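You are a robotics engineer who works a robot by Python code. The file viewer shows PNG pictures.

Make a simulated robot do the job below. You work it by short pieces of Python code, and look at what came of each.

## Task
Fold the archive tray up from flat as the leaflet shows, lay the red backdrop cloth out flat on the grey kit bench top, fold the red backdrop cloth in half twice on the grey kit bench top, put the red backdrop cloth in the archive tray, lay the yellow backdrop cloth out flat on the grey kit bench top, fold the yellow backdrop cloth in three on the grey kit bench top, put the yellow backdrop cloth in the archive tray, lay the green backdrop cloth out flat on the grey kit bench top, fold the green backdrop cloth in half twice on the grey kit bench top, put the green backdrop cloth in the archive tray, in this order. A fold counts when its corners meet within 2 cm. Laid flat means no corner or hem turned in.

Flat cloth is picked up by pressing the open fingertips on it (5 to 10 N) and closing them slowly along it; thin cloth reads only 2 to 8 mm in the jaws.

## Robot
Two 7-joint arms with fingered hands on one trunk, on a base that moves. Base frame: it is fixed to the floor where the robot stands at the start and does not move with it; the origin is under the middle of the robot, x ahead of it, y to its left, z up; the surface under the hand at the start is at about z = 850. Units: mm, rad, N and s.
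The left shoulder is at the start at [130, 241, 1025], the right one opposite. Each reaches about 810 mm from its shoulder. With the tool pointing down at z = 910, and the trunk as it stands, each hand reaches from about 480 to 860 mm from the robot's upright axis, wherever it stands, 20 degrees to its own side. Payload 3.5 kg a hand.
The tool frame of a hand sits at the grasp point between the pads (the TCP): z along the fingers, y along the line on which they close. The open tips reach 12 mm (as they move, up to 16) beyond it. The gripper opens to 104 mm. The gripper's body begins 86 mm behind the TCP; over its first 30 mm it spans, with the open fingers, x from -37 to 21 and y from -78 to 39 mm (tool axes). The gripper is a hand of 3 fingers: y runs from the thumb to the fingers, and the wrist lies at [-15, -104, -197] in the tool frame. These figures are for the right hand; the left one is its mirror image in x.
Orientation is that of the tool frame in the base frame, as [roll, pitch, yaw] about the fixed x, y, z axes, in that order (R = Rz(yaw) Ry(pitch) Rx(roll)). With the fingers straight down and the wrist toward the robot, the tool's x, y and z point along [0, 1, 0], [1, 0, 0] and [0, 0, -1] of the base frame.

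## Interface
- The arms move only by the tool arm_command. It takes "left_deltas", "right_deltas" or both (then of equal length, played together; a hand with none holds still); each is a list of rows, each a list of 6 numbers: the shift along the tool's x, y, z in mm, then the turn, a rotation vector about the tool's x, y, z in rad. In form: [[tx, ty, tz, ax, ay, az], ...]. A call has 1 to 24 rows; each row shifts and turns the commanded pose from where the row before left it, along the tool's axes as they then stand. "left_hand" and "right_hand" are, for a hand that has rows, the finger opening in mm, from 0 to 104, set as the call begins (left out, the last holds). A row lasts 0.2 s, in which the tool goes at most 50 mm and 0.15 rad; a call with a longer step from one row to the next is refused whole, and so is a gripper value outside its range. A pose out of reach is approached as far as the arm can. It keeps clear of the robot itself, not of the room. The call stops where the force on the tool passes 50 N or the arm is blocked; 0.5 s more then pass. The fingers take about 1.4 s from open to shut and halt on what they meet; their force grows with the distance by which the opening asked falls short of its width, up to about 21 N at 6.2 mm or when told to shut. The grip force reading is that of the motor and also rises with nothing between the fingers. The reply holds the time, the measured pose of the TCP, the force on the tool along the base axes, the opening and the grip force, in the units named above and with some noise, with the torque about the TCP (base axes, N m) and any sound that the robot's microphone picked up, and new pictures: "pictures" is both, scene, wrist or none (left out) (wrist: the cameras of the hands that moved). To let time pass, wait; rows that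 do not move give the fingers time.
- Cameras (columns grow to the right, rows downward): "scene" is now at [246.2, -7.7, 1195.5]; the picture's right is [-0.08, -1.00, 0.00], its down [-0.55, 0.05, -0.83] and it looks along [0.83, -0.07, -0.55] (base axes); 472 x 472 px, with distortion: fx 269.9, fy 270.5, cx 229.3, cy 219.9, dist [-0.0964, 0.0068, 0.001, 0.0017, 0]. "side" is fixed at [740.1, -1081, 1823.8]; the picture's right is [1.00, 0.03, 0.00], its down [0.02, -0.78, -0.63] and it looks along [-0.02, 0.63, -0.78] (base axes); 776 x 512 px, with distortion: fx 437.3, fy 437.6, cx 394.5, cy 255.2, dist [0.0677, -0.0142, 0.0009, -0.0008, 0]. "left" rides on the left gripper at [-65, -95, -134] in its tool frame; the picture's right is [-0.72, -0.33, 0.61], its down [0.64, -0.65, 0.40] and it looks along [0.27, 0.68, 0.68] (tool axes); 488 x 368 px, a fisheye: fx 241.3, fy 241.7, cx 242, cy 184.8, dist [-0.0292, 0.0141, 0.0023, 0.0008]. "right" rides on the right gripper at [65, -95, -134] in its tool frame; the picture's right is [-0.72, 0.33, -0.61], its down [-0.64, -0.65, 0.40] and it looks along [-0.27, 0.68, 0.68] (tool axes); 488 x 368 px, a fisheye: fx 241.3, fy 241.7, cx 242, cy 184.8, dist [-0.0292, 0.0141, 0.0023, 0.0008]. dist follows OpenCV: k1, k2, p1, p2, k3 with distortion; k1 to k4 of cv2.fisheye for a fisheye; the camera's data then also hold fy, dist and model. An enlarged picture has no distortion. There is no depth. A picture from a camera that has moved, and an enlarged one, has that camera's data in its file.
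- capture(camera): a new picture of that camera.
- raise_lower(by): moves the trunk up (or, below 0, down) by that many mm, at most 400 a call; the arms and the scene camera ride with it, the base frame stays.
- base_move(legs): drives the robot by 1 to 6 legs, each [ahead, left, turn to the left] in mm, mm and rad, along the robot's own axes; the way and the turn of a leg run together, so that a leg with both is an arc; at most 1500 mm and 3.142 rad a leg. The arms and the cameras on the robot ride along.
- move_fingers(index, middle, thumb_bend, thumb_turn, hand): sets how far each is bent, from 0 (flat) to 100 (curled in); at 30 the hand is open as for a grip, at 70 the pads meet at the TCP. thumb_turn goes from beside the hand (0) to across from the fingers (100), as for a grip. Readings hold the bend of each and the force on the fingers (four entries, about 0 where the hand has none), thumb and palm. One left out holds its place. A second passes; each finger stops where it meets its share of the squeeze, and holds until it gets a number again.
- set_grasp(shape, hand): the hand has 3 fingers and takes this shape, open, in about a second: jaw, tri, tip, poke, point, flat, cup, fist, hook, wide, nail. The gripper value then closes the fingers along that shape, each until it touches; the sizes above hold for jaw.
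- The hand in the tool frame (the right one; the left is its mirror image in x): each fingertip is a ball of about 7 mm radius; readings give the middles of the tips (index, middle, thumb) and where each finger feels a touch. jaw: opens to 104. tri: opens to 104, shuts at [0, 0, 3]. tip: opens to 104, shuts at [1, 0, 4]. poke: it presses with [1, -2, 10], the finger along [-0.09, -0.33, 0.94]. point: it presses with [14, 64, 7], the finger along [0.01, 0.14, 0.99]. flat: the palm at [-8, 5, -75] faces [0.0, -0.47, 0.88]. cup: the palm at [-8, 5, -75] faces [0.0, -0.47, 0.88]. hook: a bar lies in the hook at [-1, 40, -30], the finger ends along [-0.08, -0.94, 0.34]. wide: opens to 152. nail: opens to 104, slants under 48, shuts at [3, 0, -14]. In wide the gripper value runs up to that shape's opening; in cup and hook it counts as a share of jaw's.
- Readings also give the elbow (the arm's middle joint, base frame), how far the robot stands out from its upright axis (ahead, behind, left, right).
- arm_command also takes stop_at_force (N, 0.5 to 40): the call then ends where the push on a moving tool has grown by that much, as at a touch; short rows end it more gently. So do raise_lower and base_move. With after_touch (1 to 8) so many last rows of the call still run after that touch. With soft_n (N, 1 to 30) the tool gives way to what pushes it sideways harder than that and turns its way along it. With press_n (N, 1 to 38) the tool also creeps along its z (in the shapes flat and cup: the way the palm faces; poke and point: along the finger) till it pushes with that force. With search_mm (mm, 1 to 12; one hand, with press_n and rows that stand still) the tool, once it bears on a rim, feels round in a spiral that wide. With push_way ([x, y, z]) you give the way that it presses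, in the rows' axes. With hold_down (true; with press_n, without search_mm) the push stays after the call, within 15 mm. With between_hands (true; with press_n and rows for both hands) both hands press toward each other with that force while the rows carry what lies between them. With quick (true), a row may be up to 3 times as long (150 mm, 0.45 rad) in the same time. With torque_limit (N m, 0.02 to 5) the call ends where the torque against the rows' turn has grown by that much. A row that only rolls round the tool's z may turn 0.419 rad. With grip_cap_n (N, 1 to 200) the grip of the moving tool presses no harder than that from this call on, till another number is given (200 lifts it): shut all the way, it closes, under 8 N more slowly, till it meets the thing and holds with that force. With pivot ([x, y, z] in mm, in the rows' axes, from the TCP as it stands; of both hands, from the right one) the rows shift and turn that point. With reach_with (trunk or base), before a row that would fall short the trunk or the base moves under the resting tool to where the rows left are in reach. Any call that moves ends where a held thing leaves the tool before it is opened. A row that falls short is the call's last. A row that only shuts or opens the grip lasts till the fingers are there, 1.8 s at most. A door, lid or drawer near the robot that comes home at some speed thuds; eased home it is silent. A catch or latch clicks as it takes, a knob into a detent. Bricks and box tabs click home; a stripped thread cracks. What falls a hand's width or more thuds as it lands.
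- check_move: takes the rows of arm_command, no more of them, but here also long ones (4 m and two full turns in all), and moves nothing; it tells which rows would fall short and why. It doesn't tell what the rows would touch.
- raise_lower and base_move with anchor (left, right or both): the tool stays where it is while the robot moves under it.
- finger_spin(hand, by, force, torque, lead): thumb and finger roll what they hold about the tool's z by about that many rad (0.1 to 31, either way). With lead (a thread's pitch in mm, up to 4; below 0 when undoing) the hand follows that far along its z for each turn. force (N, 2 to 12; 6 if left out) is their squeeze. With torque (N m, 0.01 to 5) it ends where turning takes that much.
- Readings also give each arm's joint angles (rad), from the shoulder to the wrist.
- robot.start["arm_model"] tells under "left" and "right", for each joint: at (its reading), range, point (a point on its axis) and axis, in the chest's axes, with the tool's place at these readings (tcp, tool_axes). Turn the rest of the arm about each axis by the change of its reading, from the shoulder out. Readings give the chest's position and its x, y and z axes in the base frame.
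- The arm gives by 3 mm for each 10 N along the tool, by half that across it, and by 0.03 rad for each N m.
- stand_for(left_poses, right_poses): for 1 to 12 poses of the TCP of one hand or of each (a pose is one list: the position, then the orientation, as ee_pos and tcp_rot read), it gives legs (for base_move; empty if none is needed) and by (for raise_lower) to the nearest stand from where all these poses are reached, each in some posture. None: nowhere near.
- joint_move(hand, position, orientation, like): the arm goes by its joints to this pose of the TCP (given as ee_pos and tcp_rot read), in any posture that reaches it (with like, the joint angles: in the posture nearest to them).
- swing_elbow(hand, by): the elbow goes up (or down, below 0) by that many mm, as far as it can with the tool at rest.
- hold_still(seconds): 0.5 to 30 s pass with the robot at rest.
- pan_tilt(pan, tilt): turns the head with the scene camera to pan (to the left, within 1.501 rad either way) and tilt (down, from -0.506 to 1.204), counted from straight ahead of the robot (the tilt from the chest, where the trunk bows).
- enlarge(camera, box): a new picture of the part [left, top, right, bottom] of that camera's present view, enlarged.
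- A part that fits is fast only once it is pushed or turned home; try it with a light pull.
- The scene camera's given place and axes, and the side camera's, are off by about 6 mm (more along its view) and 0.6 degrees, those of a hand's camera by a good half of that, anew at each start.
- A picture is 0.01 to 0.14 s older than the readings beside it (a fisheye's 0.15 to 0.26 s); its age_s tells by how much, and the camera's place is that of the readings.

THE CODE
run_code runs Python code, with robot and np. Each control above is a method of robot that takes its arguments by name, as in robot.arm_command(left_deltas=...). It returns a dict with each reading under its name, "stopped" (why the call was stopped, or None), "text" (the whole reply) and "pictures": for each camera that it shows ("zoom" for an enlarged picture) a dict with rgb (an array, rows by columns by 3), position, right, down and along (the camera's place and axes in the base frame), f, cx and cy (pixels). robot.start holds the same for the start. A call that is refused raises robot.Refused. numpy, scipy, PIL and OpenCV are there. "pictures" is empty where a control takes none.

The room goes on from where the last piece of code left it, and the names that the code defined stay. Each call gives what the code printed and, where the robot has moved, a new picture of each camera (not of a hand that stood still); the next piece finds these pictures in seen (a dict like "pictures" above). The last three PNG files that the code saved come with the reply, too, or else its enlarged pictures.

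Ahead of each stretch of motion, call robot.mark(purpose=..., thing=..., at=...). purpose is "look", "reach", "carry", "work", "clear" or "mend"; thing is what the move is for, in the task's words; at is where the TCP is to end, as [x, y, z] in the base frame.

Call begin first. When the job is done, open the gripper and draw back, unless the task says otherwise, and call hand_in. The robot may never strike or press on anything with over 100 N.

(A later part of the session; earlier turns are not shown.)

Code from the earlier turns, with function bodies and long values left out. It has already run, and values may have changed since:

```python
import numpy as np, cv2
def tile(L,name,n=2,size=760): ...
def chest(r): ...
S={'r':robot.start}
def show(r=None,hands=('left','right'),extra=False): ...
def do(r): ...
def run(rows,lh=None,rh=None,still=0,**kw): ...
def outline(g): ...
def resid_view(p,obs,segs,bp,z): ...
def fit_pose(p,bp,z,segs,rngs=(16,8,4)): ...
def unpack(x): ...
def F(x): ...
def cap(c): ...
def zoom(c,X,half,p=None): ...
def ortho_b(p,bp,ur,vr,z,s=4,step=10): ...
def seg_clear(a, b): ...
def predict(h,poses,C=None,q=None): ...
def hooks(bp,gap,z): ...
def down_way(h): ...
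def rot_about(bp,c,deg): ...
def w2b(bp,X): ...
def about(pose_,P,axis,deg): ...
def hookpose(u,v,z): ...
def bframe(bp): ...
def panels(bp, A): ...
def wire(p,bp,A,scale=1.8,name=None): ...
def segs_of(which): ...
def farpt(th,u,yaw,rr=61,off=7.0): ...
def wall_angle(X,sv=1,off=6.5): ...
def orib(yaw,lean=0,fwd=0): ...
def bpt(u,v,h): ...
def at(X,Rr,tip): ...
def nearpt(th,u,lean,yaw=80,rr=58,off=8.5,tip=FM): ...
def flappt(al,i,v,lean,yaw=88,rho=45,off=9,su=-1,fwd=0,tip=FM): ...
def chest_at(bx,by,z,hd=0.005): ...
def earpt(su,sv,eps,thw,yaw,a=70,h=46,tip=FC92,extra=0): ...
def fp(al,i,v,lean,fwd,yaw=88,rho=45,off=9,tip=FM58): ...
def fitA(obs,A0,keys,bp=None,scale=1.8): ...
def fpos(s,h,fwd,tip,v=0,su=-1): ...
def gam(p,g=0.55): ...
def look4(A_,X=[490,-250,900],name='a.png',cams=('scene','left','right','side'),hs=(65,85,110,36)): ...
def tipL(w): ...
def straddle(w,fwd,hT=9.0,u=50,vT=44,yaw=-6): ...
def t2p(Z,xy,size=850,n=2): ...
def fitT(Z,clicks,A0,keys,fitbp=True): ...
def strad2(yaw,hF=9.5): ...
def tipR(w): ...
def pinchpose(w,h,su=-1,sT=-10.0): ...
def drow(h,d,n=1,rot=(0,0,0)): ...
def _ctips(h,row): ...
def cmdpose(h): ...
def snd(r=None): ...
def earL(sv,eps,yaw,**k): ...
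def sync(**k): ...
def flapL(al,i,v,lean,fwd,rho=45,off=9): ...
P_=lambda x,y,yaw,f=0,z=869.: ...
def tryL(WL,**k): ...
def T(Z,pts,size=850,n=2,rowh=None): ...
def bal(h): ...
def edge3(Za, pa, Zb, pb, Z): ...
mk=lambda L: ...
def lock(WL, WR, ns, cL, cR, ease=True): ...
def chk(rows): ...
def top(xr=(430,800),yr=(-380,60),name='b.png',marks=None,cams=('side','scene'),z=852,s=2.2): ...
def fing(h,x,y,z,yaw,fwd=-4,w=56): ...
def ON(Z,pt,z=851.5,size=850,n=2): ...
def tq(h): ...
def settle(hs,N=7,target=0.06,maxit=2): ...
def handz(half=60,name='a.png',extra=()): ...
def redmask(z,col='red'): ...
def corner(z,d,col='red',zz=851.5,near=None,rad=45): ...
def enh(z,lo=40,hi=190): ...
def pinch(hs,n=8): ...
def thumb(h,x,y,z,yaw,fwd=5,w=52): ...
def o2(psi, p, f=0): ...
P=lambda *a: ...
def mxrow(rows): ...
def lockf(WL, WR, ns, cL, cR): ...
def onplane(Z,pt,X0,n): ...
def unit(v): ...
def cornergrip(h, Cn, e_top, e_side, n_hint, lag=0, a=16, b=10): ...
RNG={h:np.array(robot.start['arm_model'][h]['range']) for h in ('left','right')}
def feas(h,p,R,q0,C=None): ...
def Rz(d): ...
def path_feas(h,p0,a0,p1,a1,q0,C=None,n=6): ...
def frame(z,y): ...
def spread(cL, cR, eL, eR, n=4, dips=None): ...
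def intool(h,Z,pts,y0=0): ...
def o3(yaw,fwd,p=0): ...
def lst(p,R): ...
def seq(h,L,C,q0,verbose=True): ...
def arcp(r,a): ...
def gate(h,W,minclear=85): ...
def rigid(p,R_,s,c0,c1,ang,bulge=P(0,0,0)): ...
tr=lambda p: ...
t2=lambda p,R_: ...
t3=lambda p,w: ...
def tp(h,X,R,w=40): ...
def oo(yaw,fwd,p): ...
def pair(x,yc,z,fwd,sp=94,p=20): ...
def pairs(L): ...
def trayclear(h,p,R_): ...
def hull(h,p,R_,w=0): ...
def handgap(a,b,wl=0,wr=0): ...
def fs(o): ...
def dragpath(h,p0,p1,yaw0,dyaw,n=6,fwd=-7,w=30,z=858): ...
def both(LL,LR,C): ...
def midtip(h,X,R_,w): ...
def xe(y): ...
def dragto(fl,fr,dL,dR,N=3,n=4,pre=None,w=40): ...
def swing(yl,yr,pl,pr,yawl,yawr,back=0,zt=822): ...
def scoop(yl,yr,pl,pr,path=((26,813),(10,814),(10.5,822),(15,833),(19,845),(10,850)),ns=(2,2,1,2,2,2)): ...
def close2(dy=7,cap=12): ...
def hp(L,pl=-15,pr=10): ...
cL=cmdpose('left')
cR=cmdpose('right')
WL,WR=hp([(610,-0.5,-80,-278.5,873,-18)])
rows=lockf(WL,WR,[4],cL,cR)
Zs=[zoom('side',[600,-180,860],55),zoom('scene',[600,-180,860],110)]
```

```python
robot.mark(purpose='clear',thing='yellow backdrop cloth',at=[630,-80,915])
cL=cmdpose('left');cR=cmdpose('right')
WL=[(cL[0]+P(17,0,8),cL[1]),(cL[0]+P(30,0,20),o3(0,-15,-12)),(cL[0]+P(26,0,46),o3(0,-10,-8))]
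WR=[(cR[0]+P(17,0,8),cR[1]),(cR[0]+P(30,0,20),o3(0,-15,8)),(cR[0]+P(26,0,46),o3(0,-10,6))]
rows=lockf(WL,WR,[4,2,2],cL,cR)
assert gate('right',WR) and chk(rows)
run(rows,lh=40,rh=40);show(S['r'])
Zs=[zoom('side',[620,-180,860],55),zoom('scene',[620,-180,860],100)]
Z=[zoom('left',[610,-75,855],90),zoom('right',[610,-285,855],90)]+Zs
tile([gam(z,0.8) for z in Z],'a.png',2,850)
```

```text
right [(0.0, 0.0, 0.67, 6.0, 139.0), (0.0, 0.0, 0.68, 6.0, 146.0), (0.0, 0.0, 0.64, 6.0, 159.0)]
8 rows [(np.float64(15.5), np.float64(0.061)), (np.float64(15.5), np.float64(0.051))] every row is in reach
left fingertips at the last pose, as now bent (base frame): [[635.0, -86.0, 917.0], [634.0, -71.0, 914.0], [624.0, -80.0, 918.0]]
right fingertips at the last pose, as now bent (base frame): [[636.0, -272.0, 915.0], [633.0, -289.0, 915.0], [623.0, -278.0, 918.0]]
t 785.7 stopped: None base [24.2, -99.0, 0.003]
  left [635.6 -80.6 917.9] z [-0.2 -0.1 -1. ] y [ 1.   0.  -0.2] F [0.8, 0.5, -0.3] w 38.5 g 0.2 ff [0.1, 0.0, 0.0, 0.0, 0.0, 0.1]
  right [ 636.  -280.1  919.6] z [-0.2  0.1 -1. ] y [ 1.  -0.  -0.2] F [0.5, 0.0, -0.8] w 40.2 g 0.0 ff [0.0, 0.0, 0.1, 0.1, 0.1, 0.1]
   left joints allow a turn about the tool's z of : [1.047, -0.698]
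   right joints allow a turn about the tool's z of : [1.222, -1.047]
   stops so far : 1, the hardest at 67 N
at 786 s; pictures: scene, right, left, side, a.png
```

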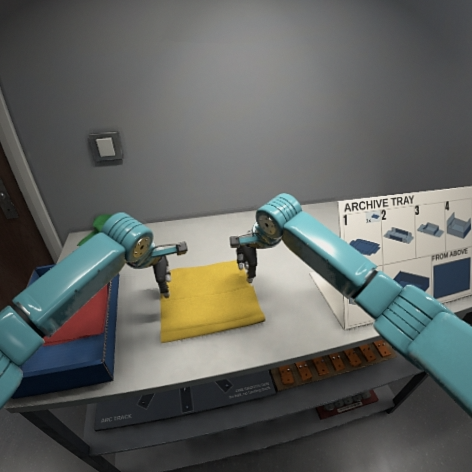

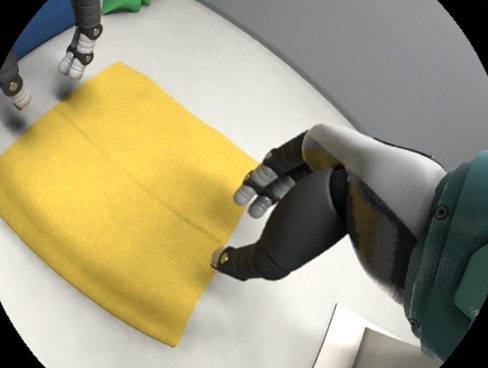

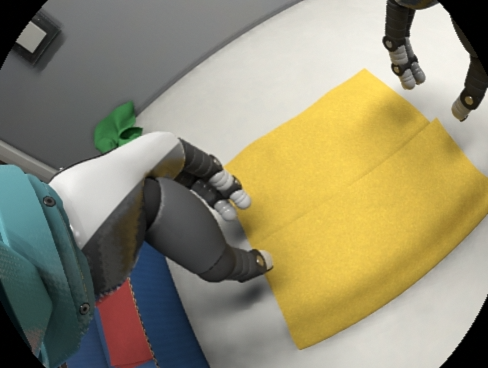

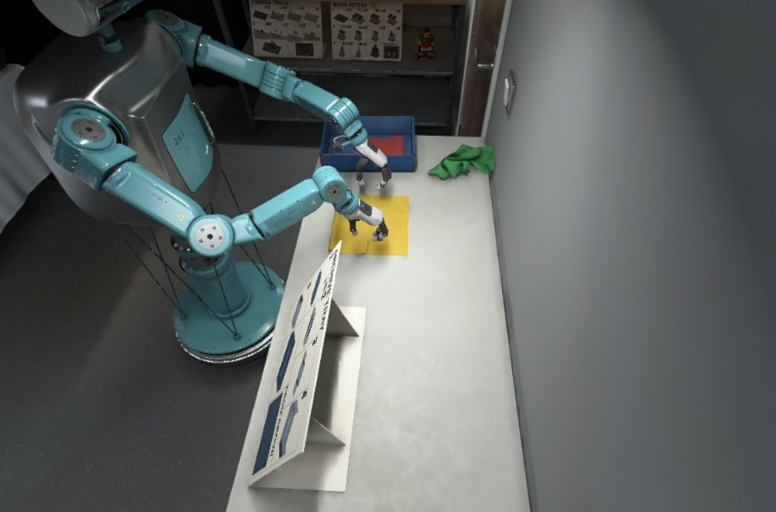

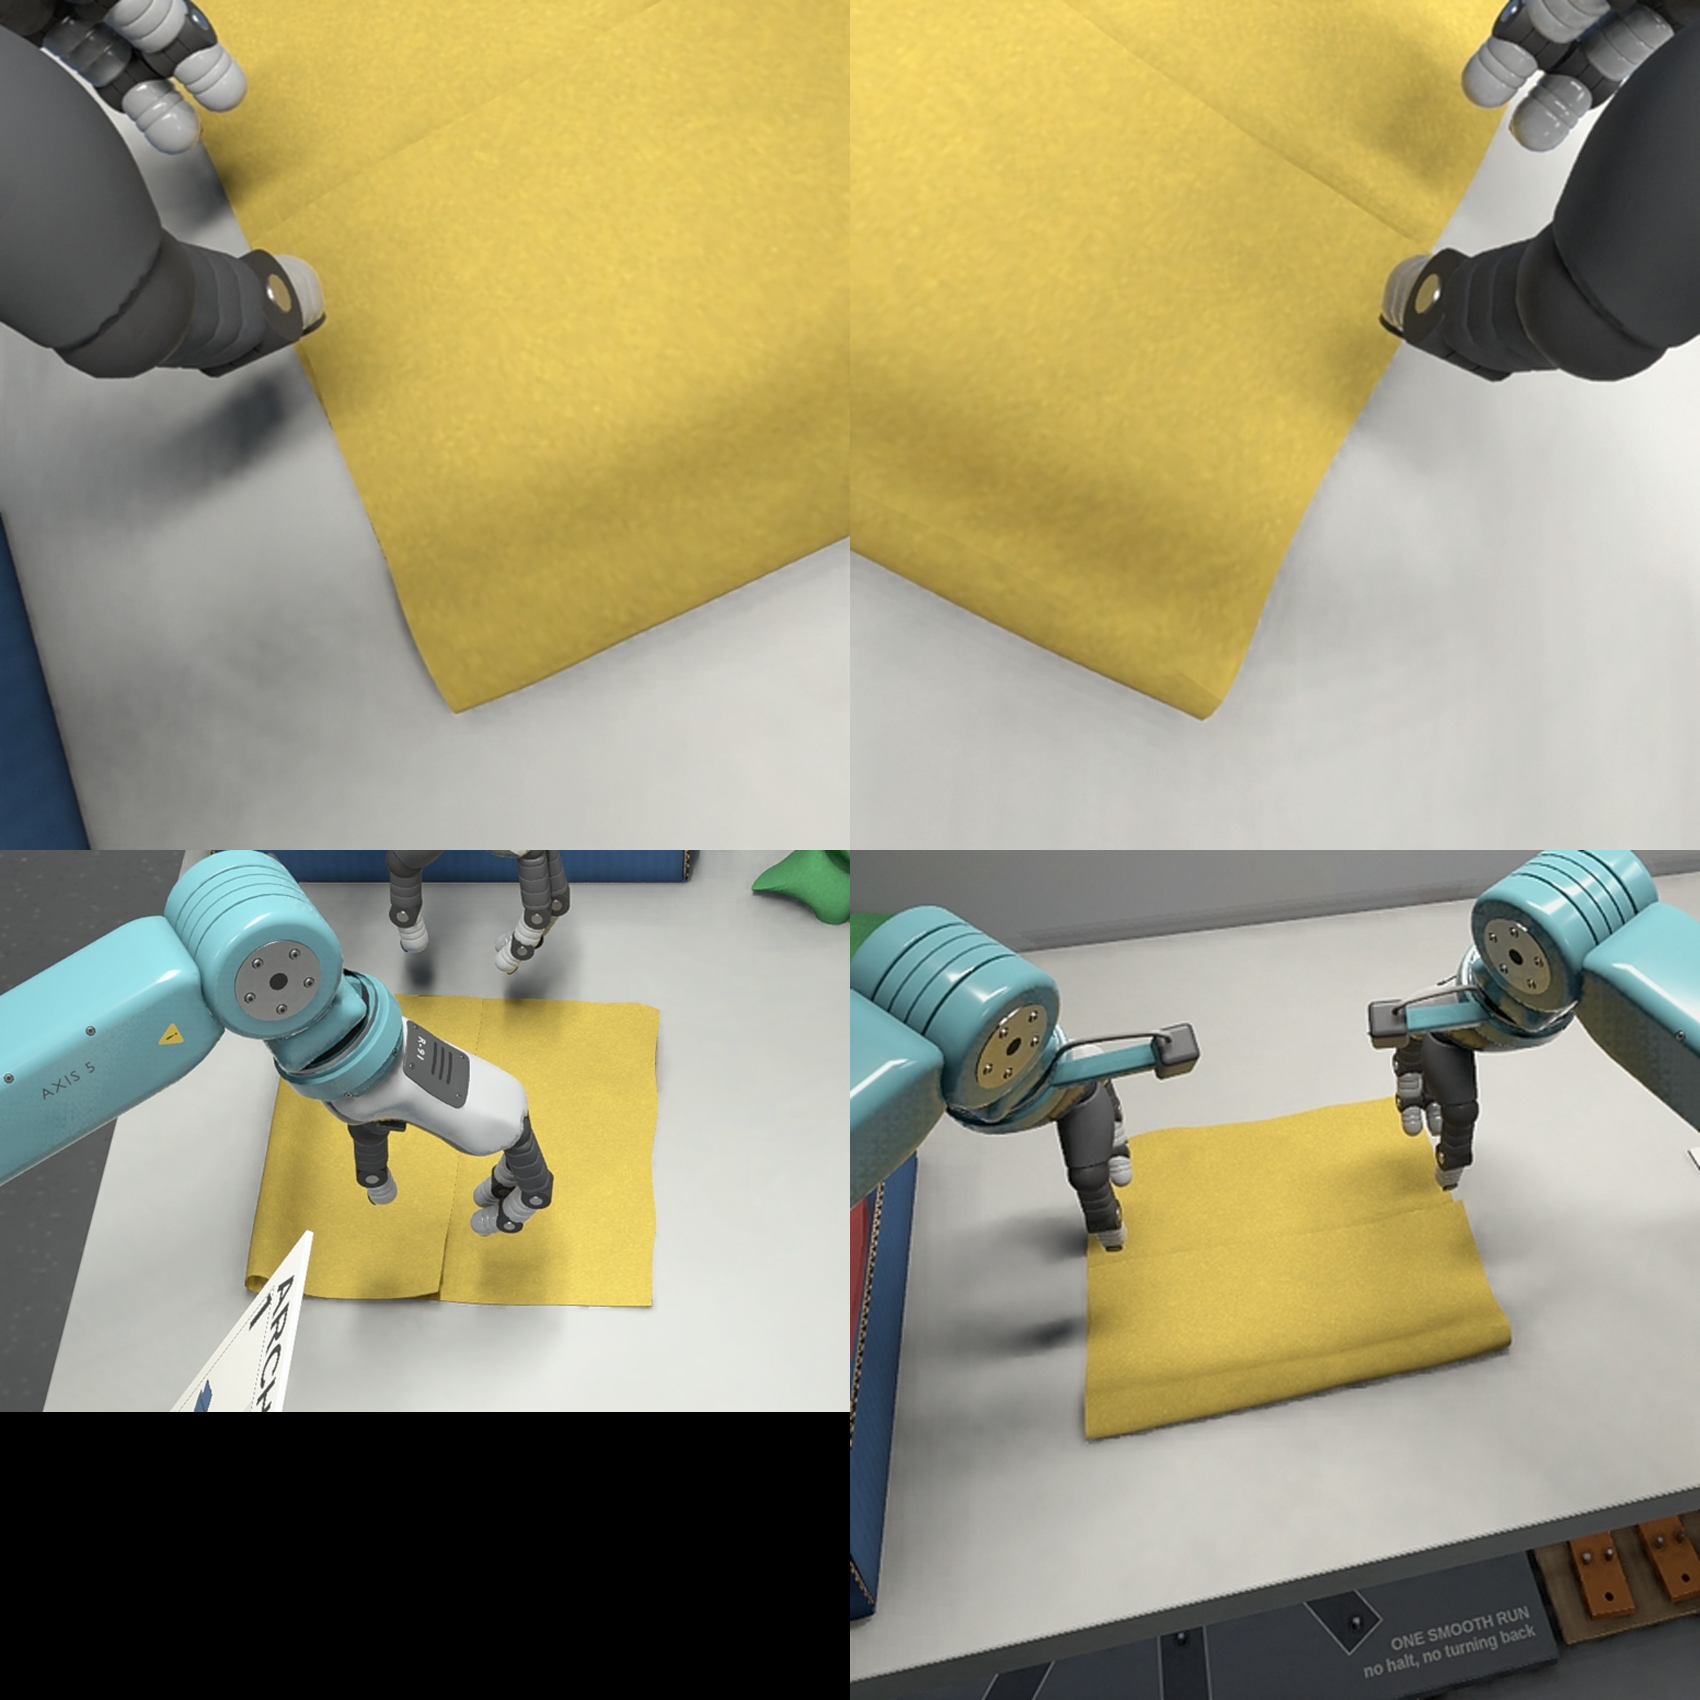

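```python
for nm,pt,z in [('side flapL',(483,999),853),('side flapR',(440,1296),856),('side farL',(659,1008),851.5),('side farR',(652,1306),851.5),('side foldR',(245,1283),857),('scene flapL',(1087,1262),853),('scene flapR',(1463,1200),856),('scene foldL',(1086,1438),856),('scene foldR',(1511,1338),856),('left flapL',(249,236),853),('left foldL',(456,712),856),('right flapR',(1434,250),856),('right foldR',(1208,719),856)]:
    print(nm,end=' ');ON(Z,pt,z)
ZZ=top((480,800),(-340,-20),'b.png',s=2.6)
```

```text
side flapL [646.8 -60.9 853. ]
side flapR [ 636.6 -301.2  856. ]
side farL [756.5 -64.5 851.5]
side farR [ 754.3 -301.6  851.5]
side foldR [ 527.4 -295.5  857. ]
scene flapL [650.2 -57.5 853. ]
scene flapR [ 639.2 -304.6  856. ]
scene foldL [528.3 -53.3 856. ]
scene foldR [ 531.5 -299.   856. ]
left flapL [647.8 -56.8 853. ]
left foldL [530.5 -51.7 856. ]
right flapR [ 639.2 -298.3  856. ]
right foldR [ 528.3 -300.1  856. ]
at 786 s; pictures: b.png
```

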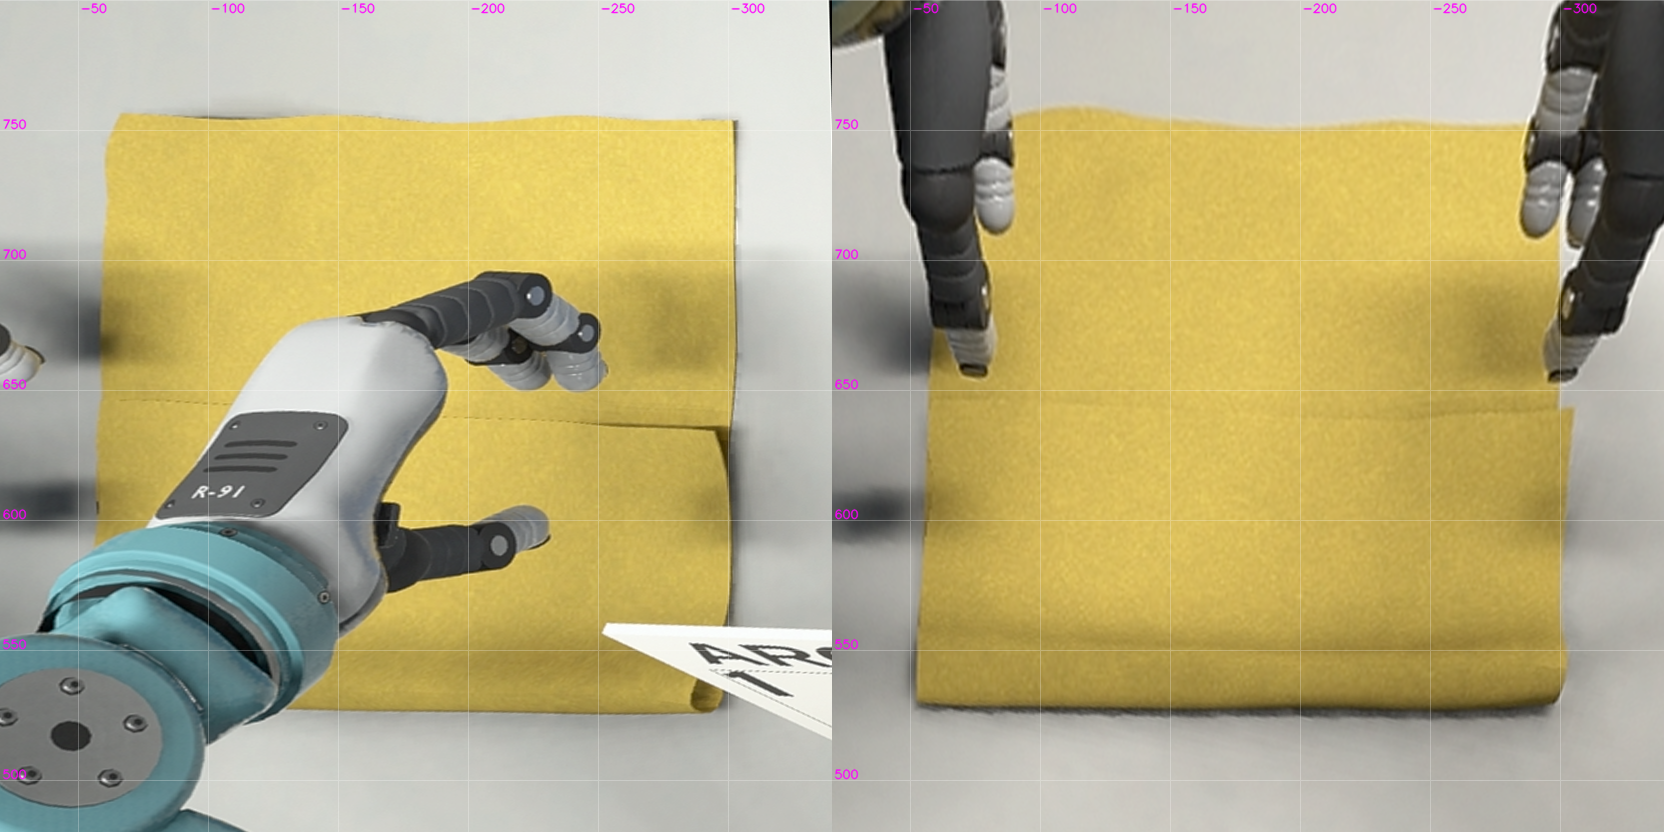

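```python
import linecache
ks=[k for k in linecache.cache if 'site-packages' not in k and not k.startswith('/usr')]
print(len(ks),ks[-30:])
print(dragto.__code__.co_filename)
```

```text
307 ['code275', 'code276', 'code277', 'code278', 'code279', 'code280', 'code281', 'code282', 'code283', 'code284', 'code285', 'code286', 'code287', 'code288', 'code289', 'code290', 'code291', 'code292', 'code293', 'code294', 'code295', 'code296', 'code297', 'code298', 'code299', 'code300', 'code301', 'code302', 'code303', 'code304']
code288
at 786 s; pictures: none, as the robot has not moved
```

```python
fl=fing('left',582,-80,863,-20,-13,40);fr=fing('right',579,-274,863,12,-13,40)
C=chest(S['r'])
print(fs(seq('left',[fl,(fl[0]+P(-60,0,0),fl[1]),(fl[0]+P(-126,0,0),fl[1])],C,S['r']['left_joint angles'])))
print(fs(seq('right',[fr,(fr[0]+P(-60,0,0),fr[1]),(fr[0]+P(-130,0,0),fr[1])],C,S['r']['right_joint angles'])))
print(handgap(fl,fr,40,40),[trayclear('left',fl[0]+P(-d,0,0),fl[1]) for d in (0,60,126)],fl[0],fr[0])
```

```text
[(0.0, 0.0, 0.62, 2.0, 408.0), (0.0, 0.0, 0.59, 6.0, 402.0), (0.0, 0.0, 0.48, 6.0, 402.0)]
[(0.0, 0.0, 0.6, 6.0, 179.0), (0.0, 0.0, 0.53, 6.0, 191.0), (0.0, 0.0, 0.38, 4.0, 201.0)]
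(70.6, 15, 15) [(93.7, 5, 2), (93.7, 5, 2), (100.8, 11, 2)] [556.9 -73.7 872.7] [ 553.5 -276.7  872.7]
at 786 s; pictures: none, as the robot has not moved
```

```python
robot.mark(purpose='work',thing='yellow backdrop cloth',at=[431,-74,868])
pre=([(fl[0]+P(14,0,20),fl[1])],[(fr[0]+P(14,0,20),fr[1])],[4])
dragto(fl,fr,[-125,0,0],[-129,0,0],N=3,n=8,pre=pre)
Z=[zoom('side',P(480,-172,850),50),zoom('scene',P(480,-172,850),120),zoom('left',P(420,-90,850),90),zoom('right',P(415,-265,850),90)]
tile([gam(z,0.8) for z in Z],'a.png',2,850)
ZZ=top((370,680),(-340,-20),s=2.6)
```

```text
right [(0.0, 0.0, 0.57, 6.0, 178.0), (0.0, 0.0, 0.6, 6.0, 179.0)]
8 rows [(np.float64(20.2), np.float64(0.134)), (np.float64(21.0), np.float64(0.086))] every row is in reach
left fingertips at the last pose, as now bent (base frame): [[578.0, -88.0, 862.0], [584.0, -72.0, 862.0], [530.0, -64.0, 875.0]]
right fingertips at the last pose, as now bent (base frame): [[577.0, -266.0, 863.0], [580.0, -283.0, 863.0], [526.0, -283.0, 876.0]]
[array([0.2, 0.3, 4.1]), array([0. , 1.3, 1. ])] [array([555.4, -73.8, 869.5]), array([ 551.8, -277.2,  869.6])]
t 791.6 stopped: None base [24.1, -99.0, 0.003]
  left [430.6 -71.7 869.6] z [-0.2  0.1 -1. ] y [ 0.9 -0.3 -0.2] F [-0.1, -0.2, 0.7] w 39.0 g 0.1 ff [0.0, 0.0, 0.0, 0.2, 0.0, 0.0]
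  right [ 422.6 -278.2  869.5] z [-0.2 -0.1 -1. ] y [ 0.9  0.2 -0.2] F [-0.4, 0.7, -0.2] w 40.7 g 0.0 ff [0.1, 0.0, 0.1, 0.0, 0.0, 0.0]
   left joints allow a turn about the tool's z of : [2.618, -2.443]
   right joints allow a turn about the tool's z of : [0.698, -3.665]
   stops so far : 1, the hardest at 67 N
at 792 s; pictures: scene, right, left, side, a.png, b.png
```

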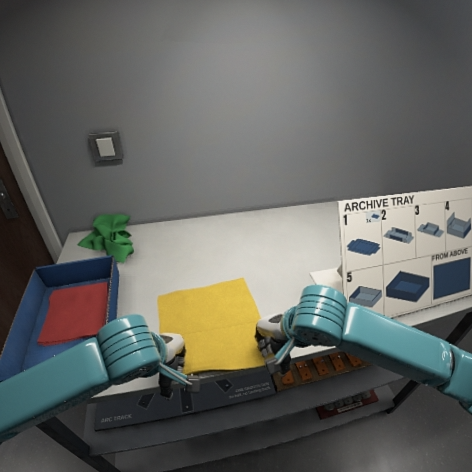

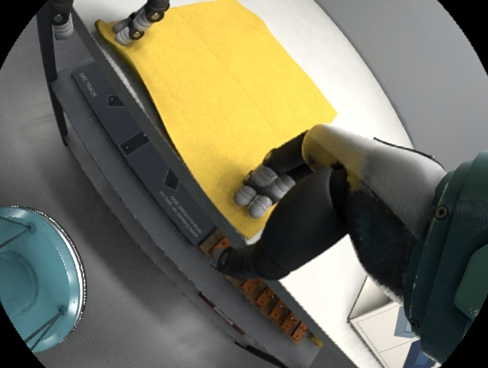

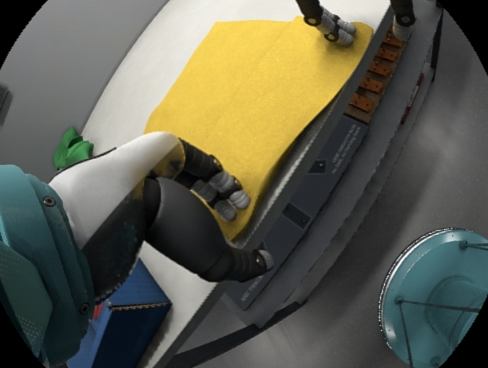

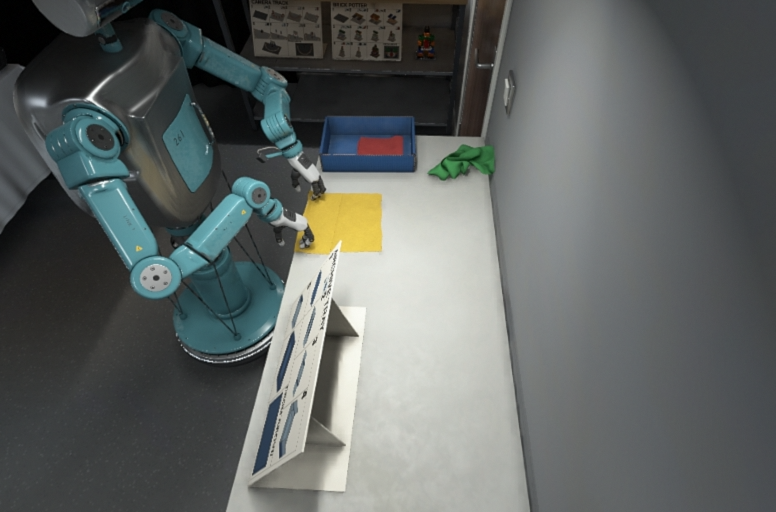

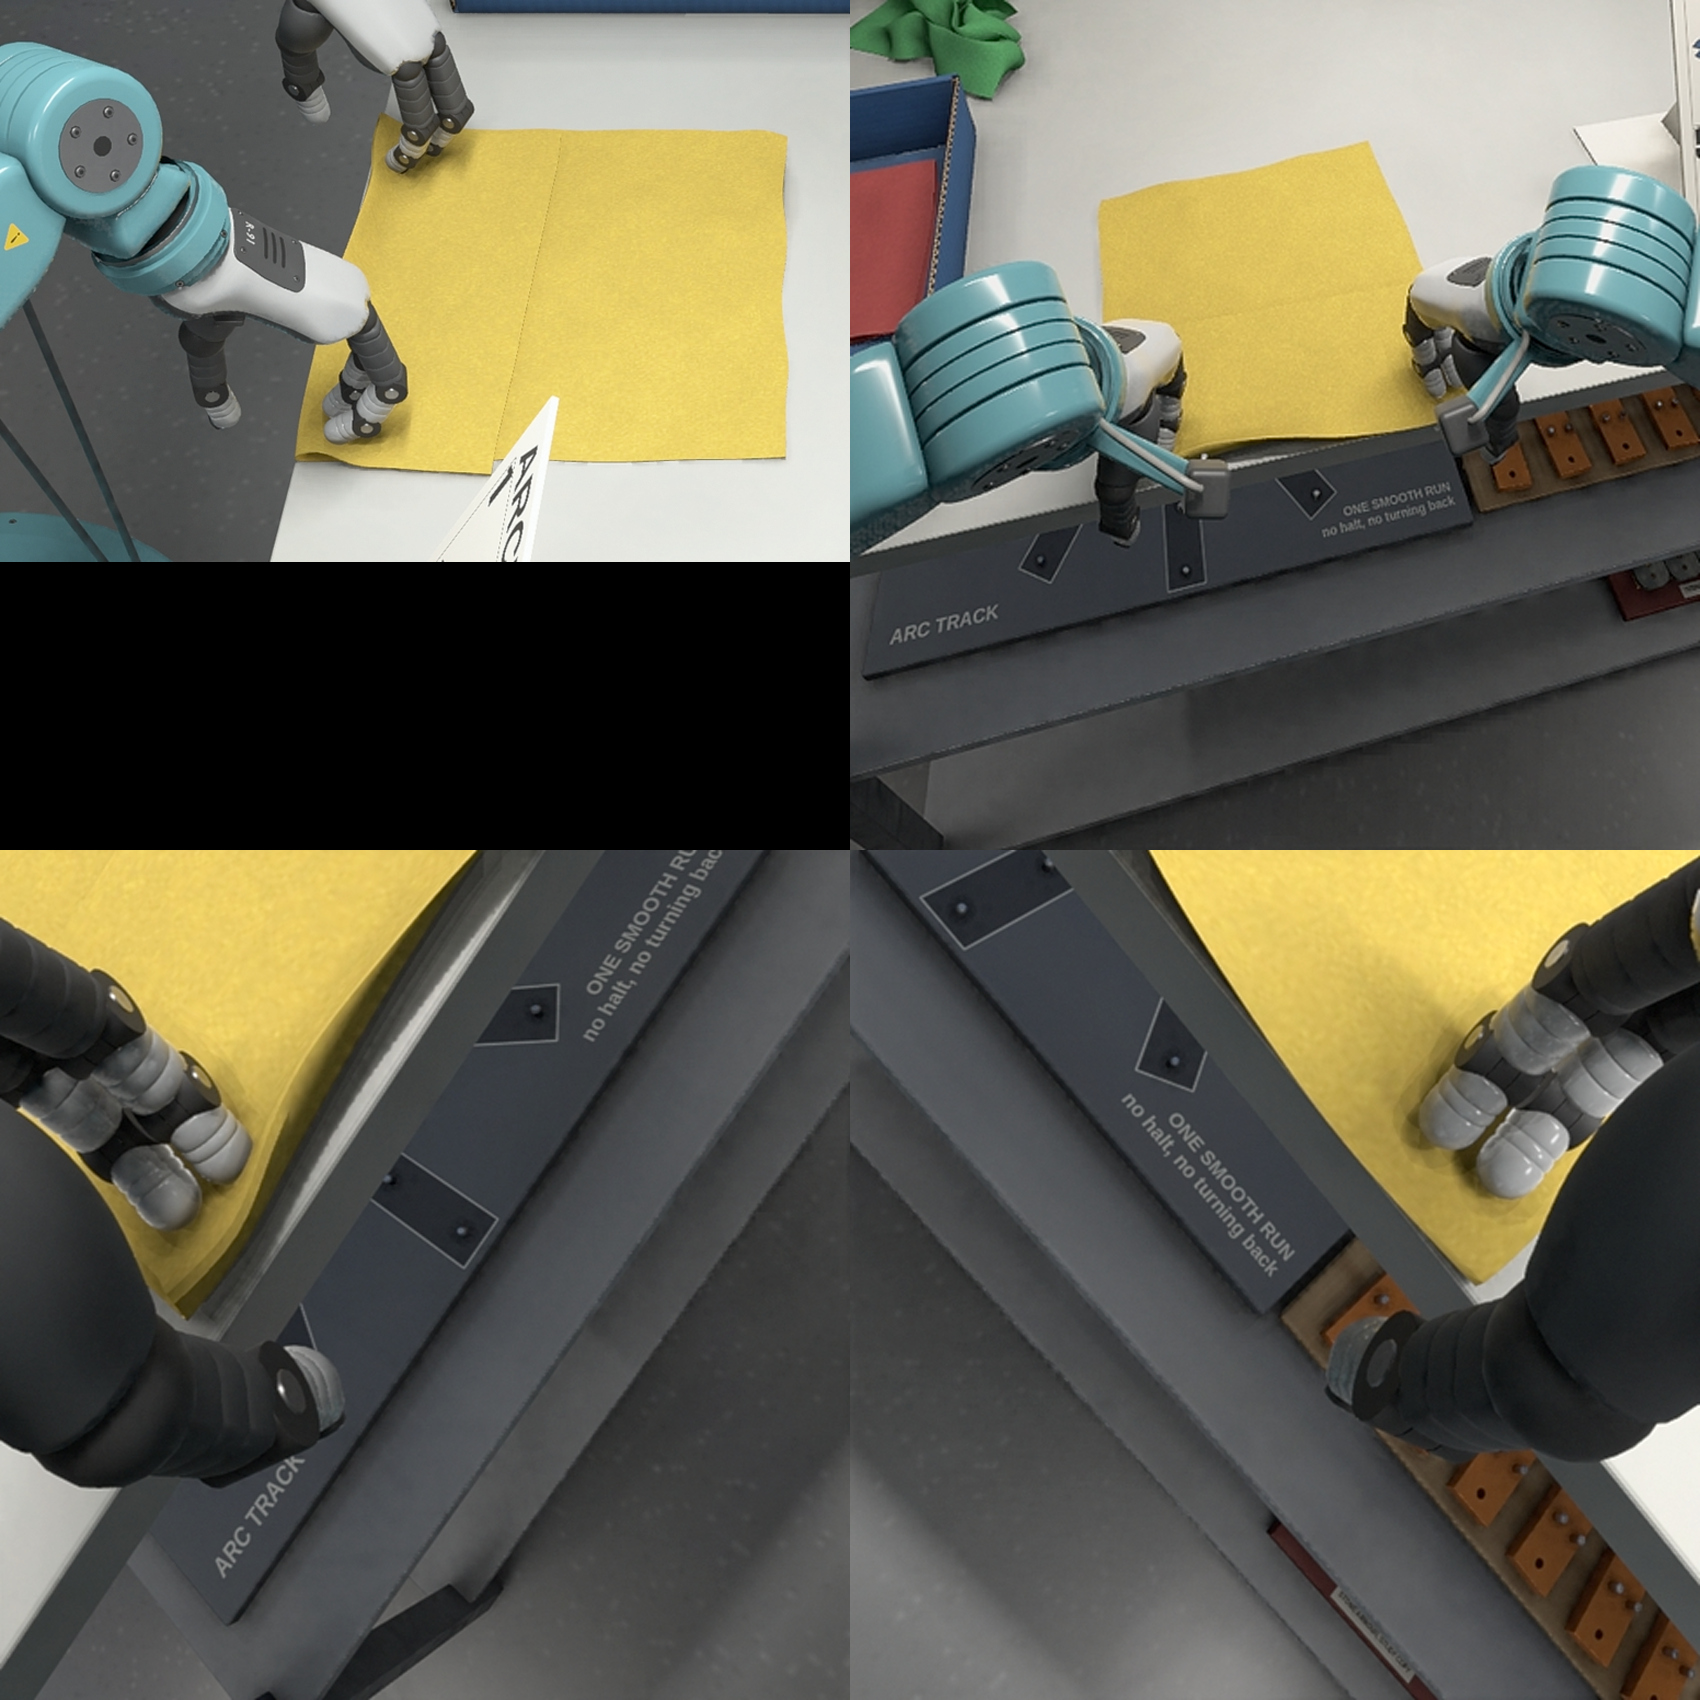

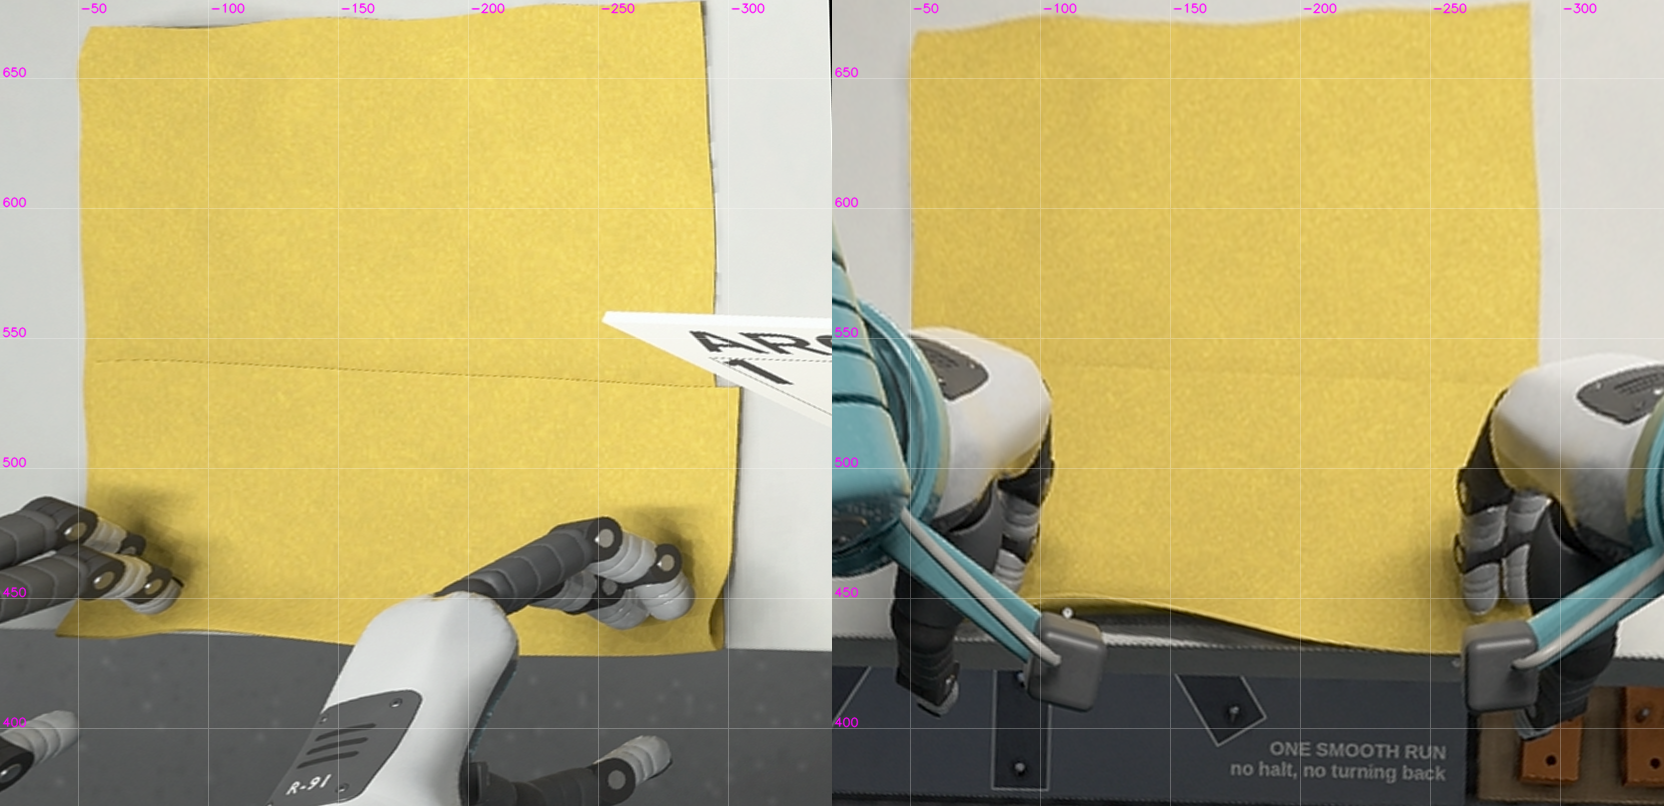

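```python
print(chest(S['r'])[0])
Z=[zoom('side',P(490,-290,853),18),zoom('side',P(490,-62,853),20),zoom('right',P(520,-280,853),50),zoom('left',P(440,-270,855),30)]
tile([gam(z,0.9) for z in Z],'a.png',2,850)
C=chest(S['r'])
for yawL in (-40,-50,-60):
  for pin in ((630,-255),(645,-262)):
    fl=fing('left',*pin,860,yawL,-6,40)
    out=[]
    for x in (496,476,505,525):
        fr=(P(x,-283,864),o3(0,1.2,0));out.append(handgap(fl,fr,40,40)[0])
    print(yawL,pin,out,fs(seq('left',[fl],C,S['r']['left_joint angles'])))
print(fs(seq('right',[(P(x,-283,864),o3(0,1.2,0)) for x in (496,476,525)],C,S['r']['right_joint angles'])))
```

```text
[  59.1  -99.4 1242.8]
-40 (630, -255) [34.2, 44.7, 27.4, 14.2] [(8.0, 0.04, 0.03, 2.0, 267.0)]
-40 (645, -262) [38.9, 42.3, 35.0, 19.1] [(18.0, 0.07, 0.03, 2.0, 268.0)]
-50 (630, -255) [52.2, 63.0, 46.2, 34.7] [(11.0, 0.05, 0.03, 2.0, 271.0)]
-50 (645, -262) [56.5, 60.3, 51.7, 37.7] [(20.0, 0.08, 0.03, 2.0, 272.0)]
-60 (630, -255) [72.5, 82.2, 63.6, 43.6] [(15.0, 0.07, 0.03, 2.0, 275.0)]
-60 (645, -262) [75.2, 79.8, 70.6, 58.8] [(24.0, 0.11, 0.03, 2.0, 276.0)]
[(0.0, 0.0, 0.5, 4.0, 189.0), (0.0, 0.0, 0.43, 4.0, 190.0), (0.0, 0.0, 0.62, 4.0, 187.0)]
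at 792 s; pictures: a.png
```

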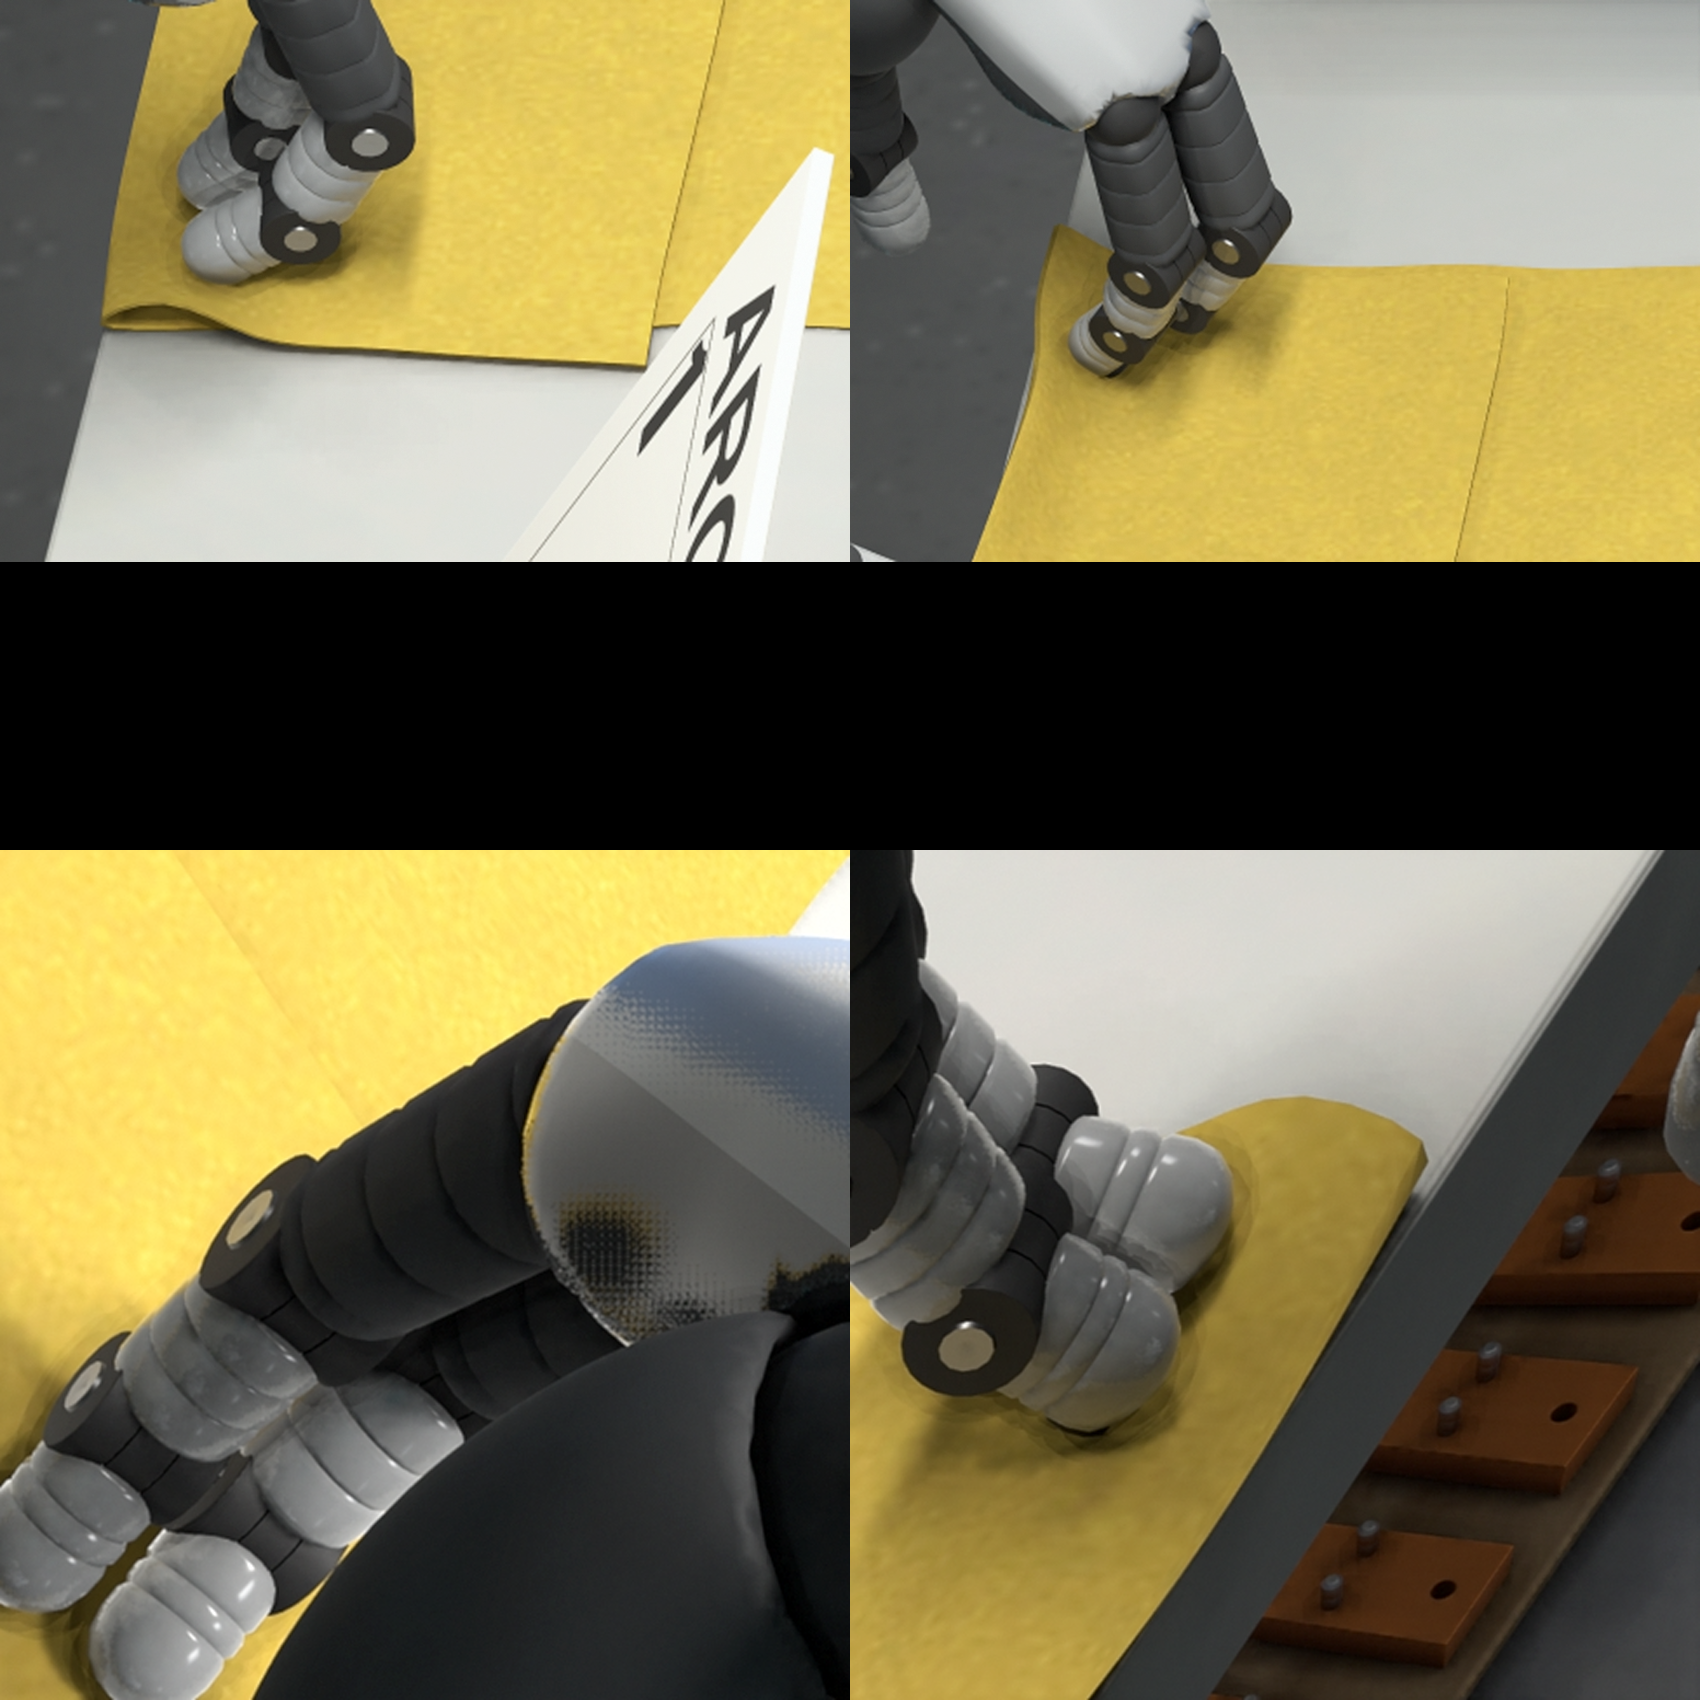

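```python
qL=S['r']['left_joint angles']
for yawL,p_ in ((-20,-30),(-30,-30),(-40,-25),(-50,-20),(-40,-35),(-55,-30)):
  for pin in ((640,-258),):
    fl=midtip('left',[*pin,860],o3(yawL,-4,p_),40)
    out=[handgap(fl,(P(x,-281,864),o3(0,1.2,0)),40,40)[0] for x in (496,476,505,525)]
    th=fl[0]+fl[1]@tipL(40)[0]
    print(yawL,p_,pin,out,fs(seq('left',[fl],C,qL)),th.round(0),min(round(float(x[2]-r_),1) for x,r_ in hull('left',*fl,40)[3:]))
```

```text
-20 -30 (640, -258) [41.8, 55.5, 36.2, 27.9] [(2.0, 0.01, 0.03, 2.0, 252.0)] [ 586. -247.  870.] 869.3
-30 -30 (640, -258) [50.9, 65.0, 45.5, 36.2] [(11.0, 0.05, 0.03, 2.0, 256.0)] [ 589. -238.  870.] 869.3
-40 -25 (640, -258) [59.1, 73.1, 53.8, 44.7] [(19.0, 0.08, 0.03, 2.0, 260.0)] [ 593. -230.  869.] 870.5
-50 -20 (640, -258) [67.8, 81.8, 62.3, 52.7] [(25.0, 0.11, 0.03, 2.0, 265.0)] [ 598. -223.  869.] 871.5
-40 -35 (640, -258) [62.5, 76.5, 57.1, 46.0] [(25.0, 0.11, 0.07, 2.0, 260.0)] [ 594. -229.  871.] 867.9
-55 -30 (640, -258) [75.4, 89.5, 69.7, 53.4] [(38.0, 0.18, 0.07, 2.0, 267.0)] [ 602. -219.  870.] 869.3
at 792 s; pictures: none, as the robot has not moved
```

```python
cL=cmdpose('left');print(np.round(qL,2),RNG['left'].round(2).tolist())
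for yawL,p_ in ((-20,0),(-35,0),(-50,0),(-30,-15),(-10,0)):
  for pin in ((640,-258),(620,-250)):
    fl=fing('left',*pin,860,yawL,-5,40) if p_==0 else midtip('left',[*pin,860],o3(yawL,-4,p_),40)
    WL=[(cL[0]+P(5,-5,22),cL[1]),((cL[0]+fl[0])/2+P(0,0,30),o3((yawL-20)/2,-8,p_/2)),fl]
    rows=lock(WL,None,[2,4,4],cL,None)
    t=robot.check_move(left_deltas=[[float(x) for x in r_] for r_ in rows['left']])['text']
    print(yawL,p_,pin,handgap(fl,(P(505,-281,864),o3(0,1.2,0)),40,40)[0],fs(seq('left',WL,C,qL))[-1],t[:200].replace('\n',' | '))
```

```text
[ 0.9  0.4 -1.2  1.9  0.6 -1.5  1. ] [[-1.15, 2.97], [-0.4, 2.57], [-2.57, 2.57], [0.03, 2.51], [-2.86, 2.86], [-2.01, 2.01], [-3.0, 3.0]]
-20 0 (640, -258) 7.5 (14.0, 0.06, 0.03, 2.0, 258.0) left hand would fall short: row 10 (row 10: joint 2 at its end (1 is at the shoulder); short by 23.0 mm and 0.0 rad; the last pose is in reach with the trunk moved by -150.0 mm; with reach_with the ro
-20 0 (620, -250) -2.4 (3.0, 0.02, 0.03, 2.0, 254.0) every row is in reach | left fingertips at the last pose, as now bent (base frame): [[617.0, -258.0, 859.0], [623.0, -242.0, 859.0], [568.0, -234.0, 864.0]]
-35 0 (640, -258) 24.0 (12.0, 0.05, 0.03, 2.0, 266.0) left hand would fall short: row 10 (row 10: joint 2 at its end (1 is at the shoulder); short by 19.0 mm and 0.017 rad; the last pose is in reach with the trunk moved by -150.0 mm; with reach_with the 
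-35 0 (620, -250) 13.3 (1.0, 0.0, 0.03, 2.0, 264.0) every row is in reach | left fingertips at the last pose, as now bent (base frame): [[615.0, -257.0, 859.0], [625.0, -243.0, 859.0], [573.0, -221.0, 865.0]]
-50 0 (640, -258) 49.4 (15.0, 0.06, 0.03, 2.0, 273.0) left hand would fall short: row 10 (row 10: joint 2 at its end (1 is at the shoulder); short by 24.0 mm and 0.052 rad; the last pose is in reach with the trunk moved by -50.0 mm; with reach_with the r
-50 0 (620, -250) 43.0 (3.0, 0.01, 0.03, 2.0, 271.0) left hand would fall short: row 10 (row 10: joint 2 at its end (1 is at the shoulder); short by 4.0 mm and 0.0 rad; the last pose is in reach with the trunk moved by -100.0 mm; with reach_with the rob
-30 -15 (640, -258) 38.8 (8.0, 0.03, 0.03, 2.0, 256.0) left hand would fall short: row 10 (row 10: joint 2 at its end (1 is at the shoulder); short by 13.0 mm and 0.017 rad; the last pose is in reach with the trunk moved by -150.0 mm; with reach_with the 
-30 -15 (620, -250) 36.2 (0.0, 0.0, 0.1, 2.0, 255.0) every row is in reach | left fingertips at the last pose, as now bent (base frame): [[612.0, -264.0, 863.0], [620.0, -250.0, 859.0], [568.0, -232.0, 867.0]]
-10 0 (640, -258) 10.1 (19.0, 0.08, 0.03, 2.0, 254.0) left hand would fall short: row 10 (row 10: joint 2 at its end (1 is at the shoulder); short by 30.0 mm and 0.017 rad; the last pose is in reach with the trunk moved by -200.0 mm; with reach_with the 
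-10 0 (620, -250) -2.5 (8.0, 0.04, 0.03, 2.0, 250.0) left hand would fall short: row 10 (row 10: joint 2 at its end (1 is at the shoulder); short by 11.0 mm and 0.0 rad; the last pose is in reach with the trunk moved by -150.0 mm; with reach_with the ro
at 792 s; pictures: scene, side
```

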